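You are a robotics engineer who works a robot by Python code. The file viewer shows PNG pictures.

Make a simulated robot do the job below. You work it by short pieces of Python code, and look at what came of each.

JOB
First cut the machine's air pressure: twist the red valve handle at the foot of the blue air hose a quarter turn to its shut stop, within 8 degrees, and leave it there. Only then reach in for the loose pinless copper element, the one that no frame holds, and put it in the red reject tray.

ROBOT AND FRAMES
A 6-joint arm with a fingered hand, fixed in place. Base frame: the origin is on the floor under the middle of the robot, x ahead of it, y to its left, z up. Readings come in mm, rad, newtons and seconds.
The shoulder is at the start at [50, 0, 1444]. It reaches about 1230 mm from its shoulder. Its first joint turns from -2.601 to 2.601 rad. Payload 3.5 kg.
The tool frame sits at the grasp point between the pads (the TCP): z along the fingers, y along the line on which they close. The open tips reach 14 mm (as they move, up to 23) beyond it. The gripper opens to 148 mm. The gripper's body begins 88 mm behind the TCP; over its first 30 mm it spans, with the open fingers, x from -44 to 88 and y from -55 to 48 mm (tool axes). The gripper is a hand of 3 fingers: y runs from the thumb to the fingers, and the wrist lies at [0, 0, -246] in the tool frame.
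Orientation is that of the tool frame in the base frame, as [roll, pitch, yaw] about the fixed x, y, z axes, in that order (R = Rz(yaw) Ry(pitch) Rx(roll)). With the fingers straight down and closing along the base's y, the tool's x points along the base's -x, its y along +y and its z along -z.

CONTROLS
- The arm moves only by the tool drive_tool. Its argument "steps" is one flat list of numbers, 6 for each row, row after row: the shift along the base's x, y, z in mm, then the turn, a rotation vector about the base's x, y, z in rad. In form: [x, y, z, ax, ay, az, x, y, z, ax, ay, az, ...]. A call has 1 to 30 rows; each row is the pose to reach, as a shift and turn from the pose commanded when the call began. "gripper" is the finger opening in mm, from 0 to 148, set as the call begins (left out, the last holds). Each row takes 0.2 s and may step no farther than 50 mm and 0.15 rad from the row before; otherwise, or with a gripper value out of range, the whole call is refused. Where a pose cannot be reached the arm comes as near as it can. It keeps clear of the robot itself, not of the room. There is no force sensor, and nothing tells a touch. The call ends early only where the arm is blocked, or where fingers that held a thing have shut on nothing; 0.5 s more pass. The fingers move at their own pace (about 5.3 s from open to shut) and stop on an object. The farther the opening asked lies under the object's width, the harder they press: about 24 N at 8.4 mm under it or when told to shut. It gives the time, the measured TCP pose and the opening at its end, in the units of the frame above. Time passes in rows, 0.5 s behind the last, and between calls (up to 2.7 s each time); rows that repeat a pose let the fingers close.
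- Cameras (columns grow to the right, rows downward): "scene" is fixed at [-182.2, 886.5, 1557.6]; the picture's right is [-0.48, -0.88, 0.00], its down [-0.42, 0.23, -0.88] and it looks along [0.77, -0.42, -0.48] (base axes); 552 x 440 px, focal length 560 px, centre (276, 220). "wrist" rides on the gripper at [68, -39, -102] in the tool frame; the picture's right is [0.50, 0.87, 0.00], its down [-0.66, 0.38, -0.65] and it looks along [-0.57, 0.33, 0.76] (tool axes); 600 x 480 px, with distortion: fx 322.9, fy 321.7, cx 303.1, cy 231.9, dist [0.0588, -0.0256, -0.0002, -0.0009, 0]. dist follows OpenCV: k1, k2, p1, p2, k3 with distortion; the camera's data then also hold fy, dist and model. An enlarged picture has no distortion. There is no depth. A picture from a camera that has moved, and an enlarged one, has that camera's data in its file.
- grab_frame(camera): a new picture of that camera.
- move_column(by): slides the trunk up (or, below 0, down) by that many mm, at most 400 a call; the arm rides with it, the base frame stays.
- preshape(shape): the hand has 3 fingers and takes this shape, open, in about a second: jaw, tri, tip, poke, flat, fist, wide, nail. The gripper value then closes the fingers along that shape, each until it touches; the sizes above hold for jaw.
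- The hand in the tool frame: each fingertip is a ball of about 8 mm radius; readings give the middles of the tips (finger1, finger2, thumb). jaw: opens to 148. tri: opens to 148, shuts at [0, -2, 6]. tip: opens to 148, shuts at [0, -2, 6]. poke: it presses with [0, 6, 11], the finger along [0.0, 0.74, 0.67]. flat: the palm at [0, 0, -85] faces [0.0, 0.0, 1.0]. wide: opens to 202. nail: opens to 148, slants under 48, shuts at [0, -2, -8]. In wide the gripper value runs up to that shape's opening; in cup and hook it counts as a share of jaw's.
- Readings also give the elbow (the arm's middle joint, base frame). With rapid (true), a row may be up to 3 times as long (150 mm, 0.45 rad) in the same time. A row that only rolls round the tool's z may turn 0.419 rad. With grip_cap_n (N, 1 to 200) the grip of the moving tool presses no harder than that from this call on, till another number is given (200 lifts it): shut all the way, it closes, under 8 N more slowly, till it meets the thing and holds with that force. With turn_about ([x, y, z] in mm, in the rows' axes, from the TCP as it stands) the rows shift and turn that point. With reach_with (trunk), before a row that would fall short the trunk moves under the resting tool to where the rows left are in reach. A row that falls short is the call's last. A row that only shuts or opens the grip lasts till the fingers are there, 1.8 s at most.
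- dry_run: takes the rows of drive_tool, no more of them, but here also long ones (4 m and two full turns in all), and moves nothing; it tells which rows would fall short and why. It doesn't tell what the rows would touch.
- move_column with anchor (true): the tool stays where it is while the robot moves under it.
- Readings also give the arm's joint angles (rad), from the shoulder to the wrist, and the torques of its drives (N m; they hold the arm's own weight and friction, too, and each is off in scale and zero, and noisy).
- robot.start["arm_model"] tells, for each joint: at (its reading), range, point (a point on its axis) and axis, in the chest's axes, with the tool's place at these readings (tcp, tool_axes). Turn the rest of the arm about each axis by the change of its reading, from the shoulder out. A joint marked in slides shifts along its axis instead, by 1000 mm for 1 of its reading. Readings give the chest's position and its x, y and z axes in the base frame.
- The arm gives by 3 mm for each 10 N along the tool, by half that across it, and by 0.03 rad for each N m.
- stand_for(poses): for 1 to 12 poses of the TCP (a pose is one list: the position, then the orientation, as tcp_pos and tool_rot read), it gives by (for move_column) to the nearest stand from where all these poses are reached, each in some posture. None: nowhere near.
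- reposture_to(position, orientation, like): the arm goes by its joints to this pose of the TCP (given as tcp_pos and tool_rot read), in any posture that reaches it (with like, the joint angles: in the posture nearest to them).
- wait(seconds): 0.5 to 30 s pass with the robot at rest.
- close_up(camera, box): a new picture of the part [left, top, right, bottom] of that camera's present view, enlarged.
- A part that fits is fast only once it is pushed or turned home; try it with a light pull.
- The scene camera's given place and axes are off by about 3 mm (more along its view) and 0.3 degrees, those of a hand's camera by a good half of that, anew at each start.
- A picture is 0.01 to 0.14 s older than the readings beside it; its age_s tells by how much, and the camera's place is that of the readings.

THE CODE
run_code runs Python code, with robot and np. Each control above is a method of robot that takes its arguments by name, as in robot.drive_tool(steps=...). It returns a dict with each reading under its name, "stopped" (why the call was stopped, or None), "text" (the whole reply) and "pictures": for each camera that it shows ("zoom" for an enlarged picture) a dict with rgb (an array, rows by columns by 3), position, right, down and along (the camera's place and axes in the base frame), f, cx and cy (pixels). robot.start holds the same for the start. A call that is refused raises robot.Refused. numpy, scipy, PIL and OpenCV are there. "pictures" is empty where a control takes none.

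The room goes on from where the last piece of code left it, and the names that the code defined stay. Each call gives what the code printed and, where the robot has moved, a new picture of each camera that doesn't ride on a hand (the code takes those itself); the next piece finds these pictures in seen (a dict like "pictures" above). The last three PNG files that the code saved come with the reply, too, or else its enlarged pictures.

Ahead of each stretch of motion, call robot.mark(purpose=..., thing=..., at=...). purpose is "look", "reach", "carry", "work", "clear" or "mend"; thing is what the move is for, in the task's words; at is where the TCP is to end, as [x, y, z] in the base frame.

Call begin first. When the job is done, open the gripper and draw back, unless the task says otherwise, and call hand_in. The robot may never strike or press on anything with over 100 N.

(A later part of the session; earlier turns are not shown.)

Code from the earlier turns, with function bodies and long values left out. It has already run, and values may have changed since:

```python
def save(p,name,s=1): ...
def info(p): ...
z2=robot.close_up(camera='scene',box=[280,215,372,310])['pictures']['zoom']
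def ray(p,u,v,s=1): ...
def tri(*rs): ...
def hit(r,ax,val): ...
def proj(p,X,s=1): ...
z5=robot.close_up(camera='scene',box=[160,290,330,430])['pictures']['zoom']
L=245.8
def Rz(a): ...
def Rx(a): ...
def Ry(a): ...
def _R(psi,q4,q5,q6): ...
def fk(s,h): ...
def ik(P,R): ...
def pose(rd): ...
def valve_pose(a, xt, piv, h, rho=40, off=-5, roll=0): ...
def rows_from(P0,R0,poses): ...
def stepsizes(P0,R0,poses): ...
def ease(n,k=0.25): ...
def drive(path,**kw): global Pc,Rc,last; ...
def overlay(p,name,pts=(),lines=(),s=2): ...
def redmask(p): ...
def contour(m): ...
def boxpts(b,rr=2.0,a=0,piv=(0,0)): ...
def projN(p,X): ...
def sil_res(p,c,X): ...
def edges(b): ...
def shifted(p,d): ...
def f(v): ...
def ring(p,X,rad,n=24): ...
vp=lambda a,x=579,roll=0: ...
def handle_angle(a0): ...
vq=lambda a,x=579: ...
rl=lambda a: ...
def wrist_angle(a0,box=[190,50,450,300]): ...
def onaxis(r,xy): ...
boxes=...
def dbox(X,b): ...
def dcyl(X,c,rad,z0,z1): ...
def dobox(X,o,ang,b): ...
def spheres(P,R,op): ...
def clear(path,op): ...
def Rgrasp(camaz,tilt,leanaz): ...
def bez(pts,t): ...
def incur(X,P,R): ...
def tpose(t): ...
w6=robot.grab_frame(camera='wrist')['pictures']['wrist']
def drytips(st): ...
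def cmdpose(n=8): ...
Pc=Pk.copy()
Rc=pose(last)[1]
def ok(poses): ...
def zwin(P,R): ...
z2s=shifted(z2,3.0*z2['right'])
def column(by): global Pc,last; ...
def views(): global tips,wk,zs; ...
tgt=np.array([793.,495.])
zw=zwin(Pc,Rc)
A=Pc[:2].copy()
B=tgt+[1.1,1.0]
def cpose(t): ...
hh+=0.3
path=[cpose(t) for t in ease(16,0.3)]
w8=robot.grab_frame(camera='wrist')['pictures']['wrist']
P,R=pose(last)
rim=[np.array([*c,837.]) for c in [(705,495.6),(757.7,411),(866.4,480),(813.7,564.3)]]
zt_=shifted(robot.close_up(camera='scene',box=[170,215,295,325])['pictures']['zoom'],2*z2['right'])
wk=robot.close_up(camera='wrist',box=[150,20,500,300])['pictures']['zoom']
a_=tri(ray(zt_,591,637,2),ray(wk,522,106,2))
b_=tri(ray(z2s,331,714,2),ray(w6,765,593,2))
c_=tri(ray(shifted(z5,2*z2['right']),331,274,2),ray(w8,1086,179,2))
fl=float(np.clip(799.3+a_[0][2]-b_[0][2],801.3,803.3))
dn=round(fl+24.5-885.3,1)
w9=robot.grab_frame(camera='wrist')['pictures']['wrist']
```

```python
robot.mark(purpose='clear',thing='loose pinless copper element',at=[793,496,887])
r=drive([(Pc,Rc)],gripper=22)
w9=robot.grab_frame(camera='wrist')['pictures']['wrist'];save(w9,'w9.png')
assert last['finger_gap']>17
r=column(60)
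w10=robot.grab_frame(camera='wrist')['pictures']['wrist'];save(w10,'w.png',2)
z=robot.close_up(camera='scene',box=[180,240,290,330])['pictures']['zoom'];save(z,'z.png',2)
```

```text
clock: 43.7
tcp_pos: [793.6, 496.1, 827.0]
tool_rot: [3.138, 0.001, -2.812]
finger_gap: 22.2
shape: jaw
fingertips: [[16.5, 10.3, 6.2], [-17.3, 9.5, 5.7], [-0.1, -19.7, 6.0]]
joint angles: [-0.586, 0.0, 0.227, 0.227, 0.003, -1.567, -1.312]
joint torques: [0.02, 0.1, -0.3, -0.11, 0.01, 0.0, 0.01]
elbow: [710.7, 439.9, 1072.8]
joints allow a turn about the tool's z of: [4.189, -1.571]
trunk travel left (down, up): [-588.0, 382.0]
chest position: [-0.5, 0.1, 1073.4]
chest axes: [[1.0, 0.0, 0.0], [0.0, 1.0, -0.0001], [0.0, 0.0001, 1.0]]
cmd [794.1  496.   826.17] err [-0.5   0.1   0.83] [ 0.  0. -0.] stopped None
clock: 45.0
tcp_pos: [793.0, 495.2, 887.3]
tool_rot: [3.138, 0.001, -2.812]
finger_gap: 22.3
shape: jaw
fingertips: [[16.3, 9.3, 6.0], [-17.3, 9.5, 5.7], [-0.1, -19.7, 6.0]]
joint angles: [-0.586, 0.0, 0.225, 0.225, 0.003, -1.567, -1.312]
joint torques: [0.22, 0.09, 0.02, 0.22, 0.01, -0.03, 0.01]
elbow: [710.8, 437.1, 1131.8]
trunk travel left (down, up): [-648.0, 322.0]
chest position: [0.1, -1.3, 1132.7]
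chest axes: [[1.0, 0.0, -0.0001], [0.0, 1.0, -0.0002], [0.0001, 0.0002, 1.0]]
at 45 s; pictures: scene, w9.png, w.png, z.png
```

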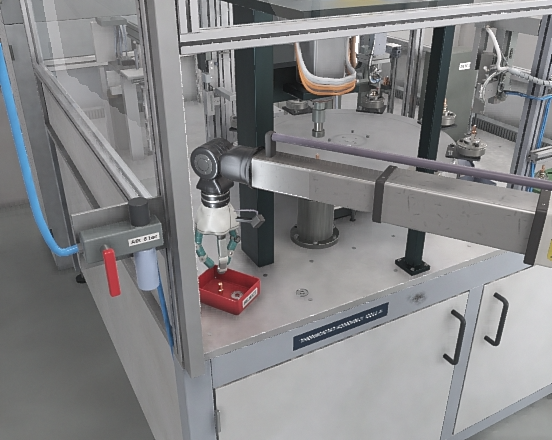

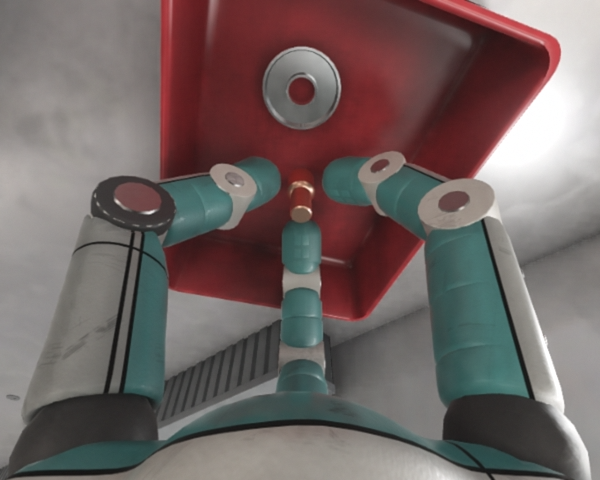

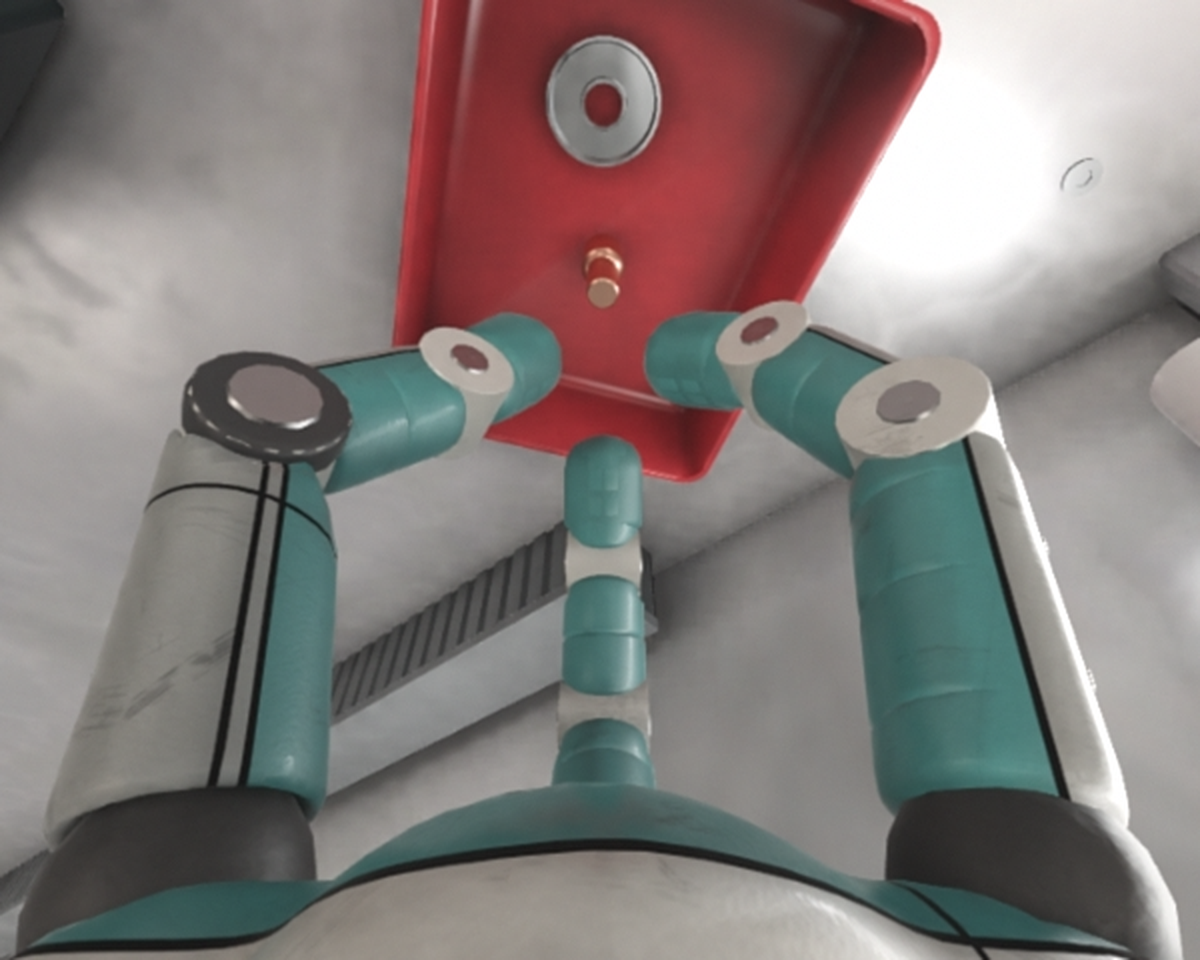

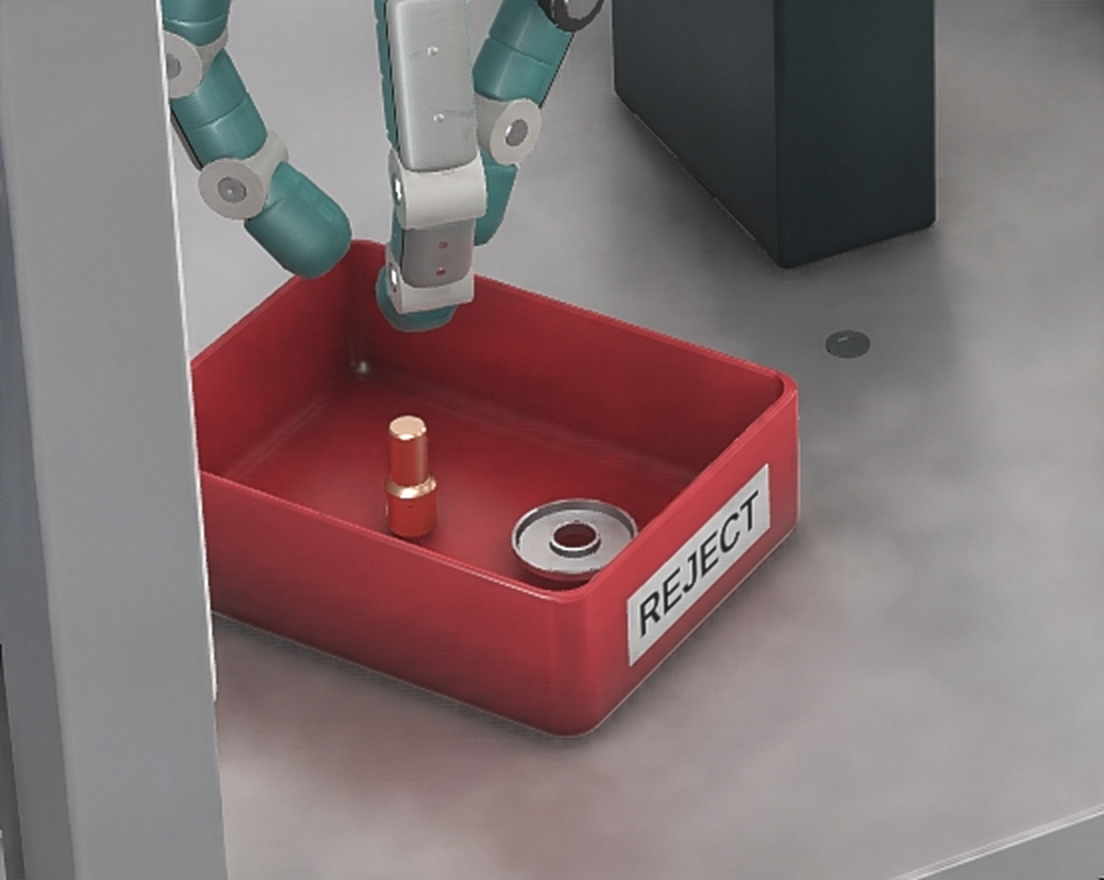

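```python
Pe=np.array([475.,283.,Pc[2]]);zw=zwin(Pe,Rc);zw0=zwin(Pc,Rc);print(zw0,zw)
path=[(Pc+(Pe-Pc)*t+[0,0,np.mean(zw0)*(1-t)+np.mean(zw)*t],Rc) for t in ease(14,0.3)]
cl=clear(path,90);print(cl,stepsizes(Pc,Rc,path))
assert ok(path) and min(cl.values())>20
robot.mark(purpose='clear',thing='red reject tray',at=[float(v) for v in Pe])
r=drive(path,gripper=90,grip_cap_n=200)
print(handle_angle(-88))
z=robot.close_up(camera='scene',box=[180,140,420,330])['pictures']['zoom'];save(z,'zf.png',2)
```

```text
(np.float64(-3.0), np.float64(2.75)) (np.float64(-1.75), np.float64(2.75))
{'table': 70, 'post': 75, 'bar': 48, 'valve': 137, 'dpost': 222, 'col': 60, 'guard': 167, 'head': 176, 'anvil': 218, 'flange': 218, 'ram': 254, 'plate': 225, 'tray': 38} (np.float64(39.110865257811156), 0.0)
clock: 48.1
tcp_pos: [474.9, 280.8, 887.4]
tool_rot: [3.138, 0.002, -2.812]
finger_gap: 89.2
shape: jaw
fingertips: [[45.6, 27.0, 6.3], [-46.6, 26.1, 5.5], [-0.5, -52.4, 5.1]]
joint angles: [-0.585, 0.0, 0.035, 0.035, 0.003, -1.567, -1.314]
joint torques: [0.36, 0.1, 0.3, 0.42, 0.01, -0.11, -0.01]
elbow: [391.9, 227.6, 1132.6]
joints allow a turn about the tool's z of: [4.189, -1.571]
trunk travel left (down, up): [-648.0, 322.0]
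chest position: [-0.0, -1.4, 1132.7]
chest axes: [[1.0, 0.0, 0.0], [0.0, 1.0, -0.0001], [0.0, 0.0001, 1.0]]
cmd [475.   283.   886.67] err [-0.1  -2.2   0.73] [ 0. -0. -0.] stopped None
(np.float64(36.13185473177205), np.float64(-90.5))
at 48 s; pictures: scene, z.png, w.png, zf.png
```

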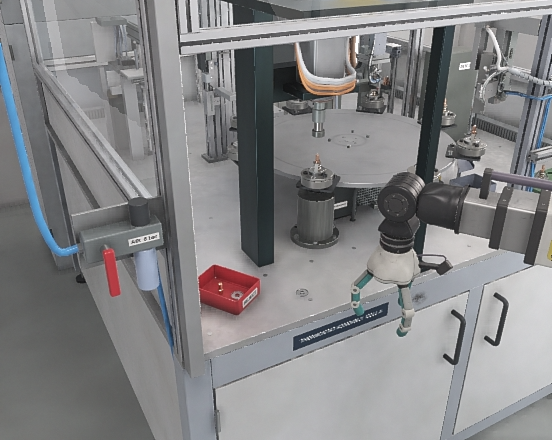

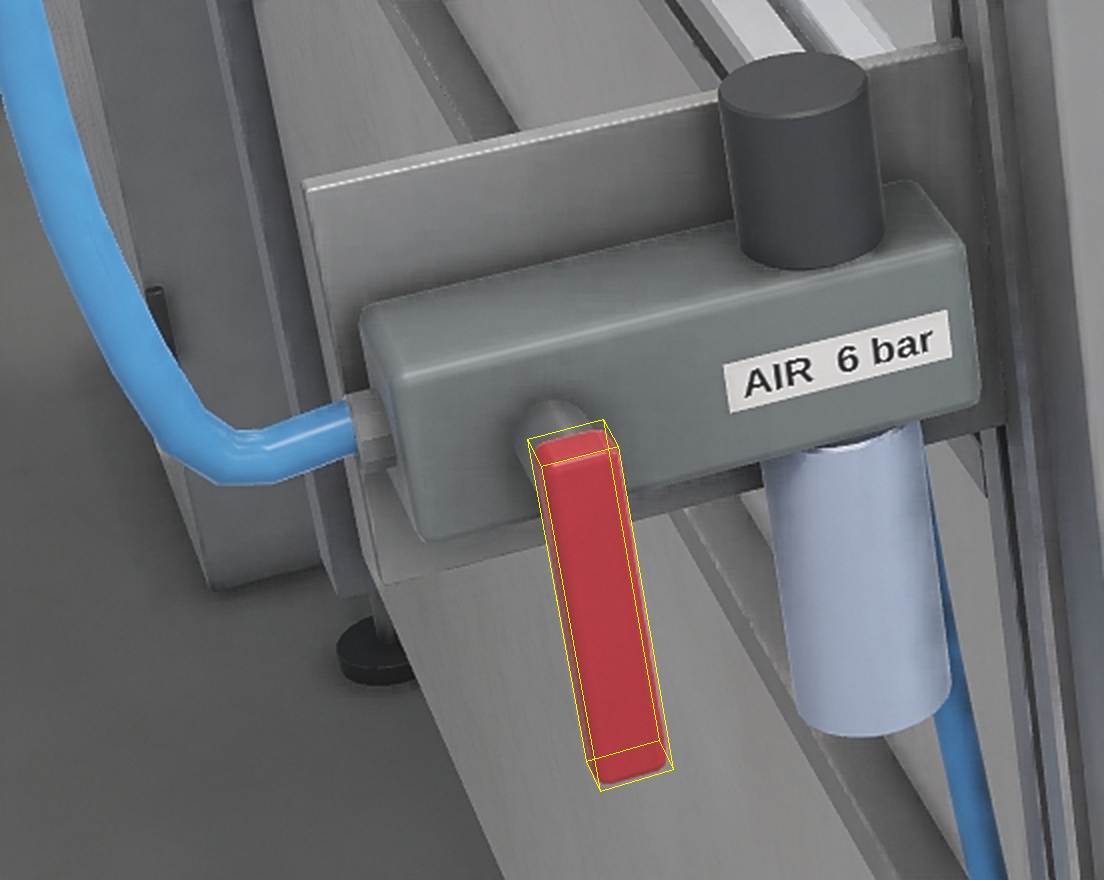

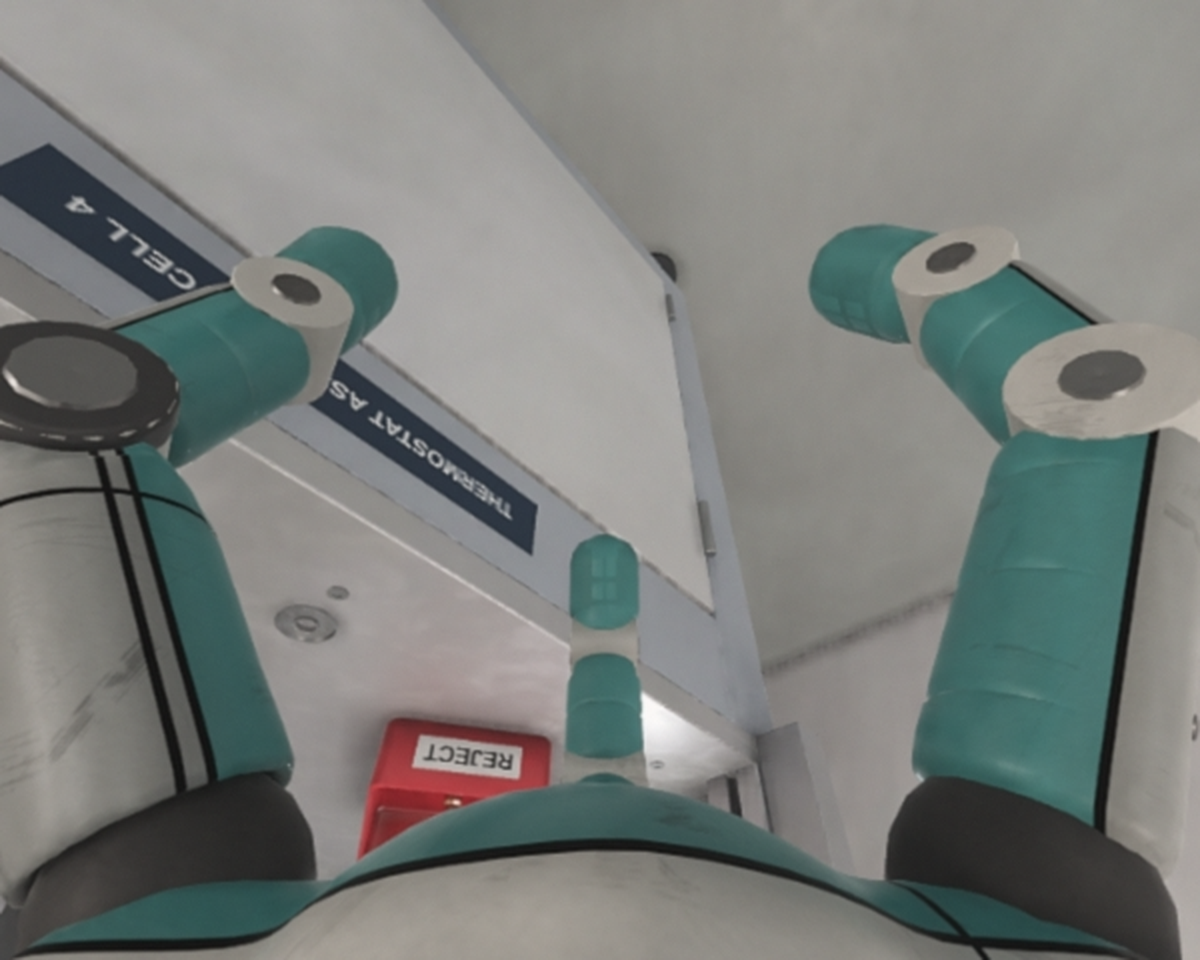

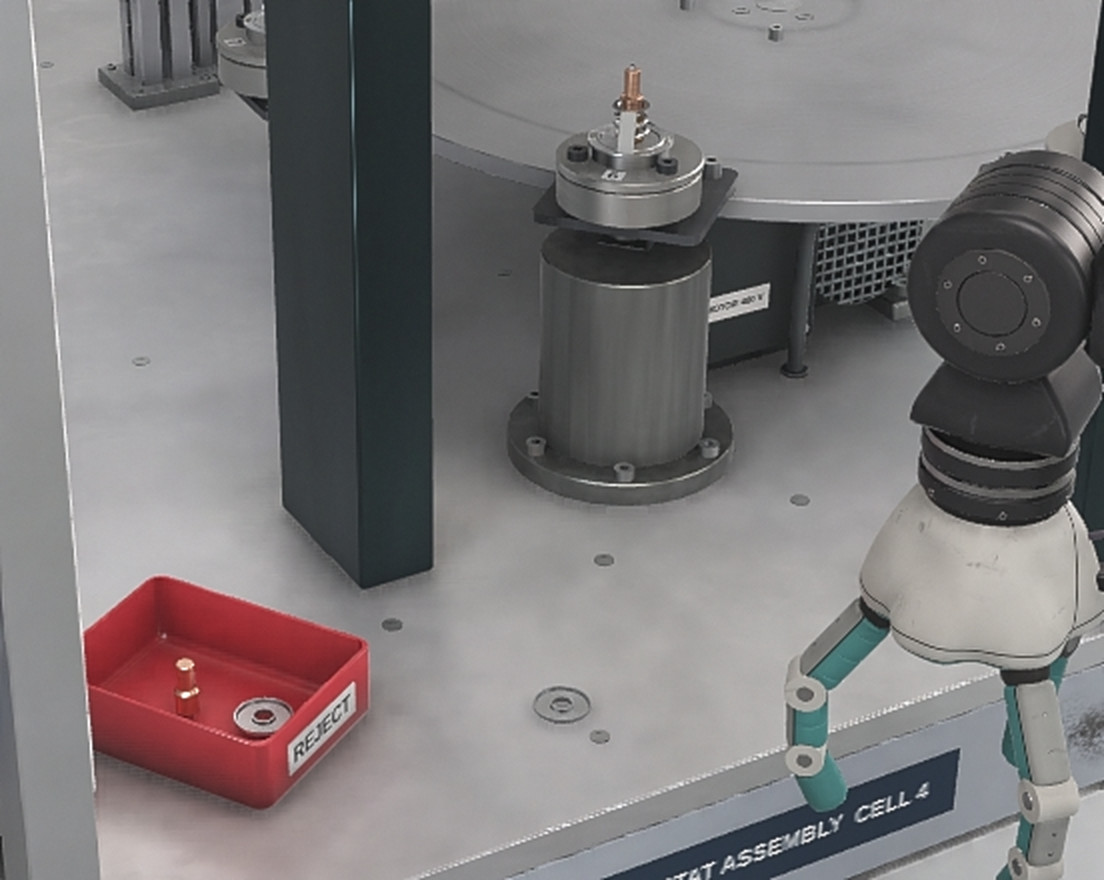

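Request:
hand_in()

```text
Handed in.
```

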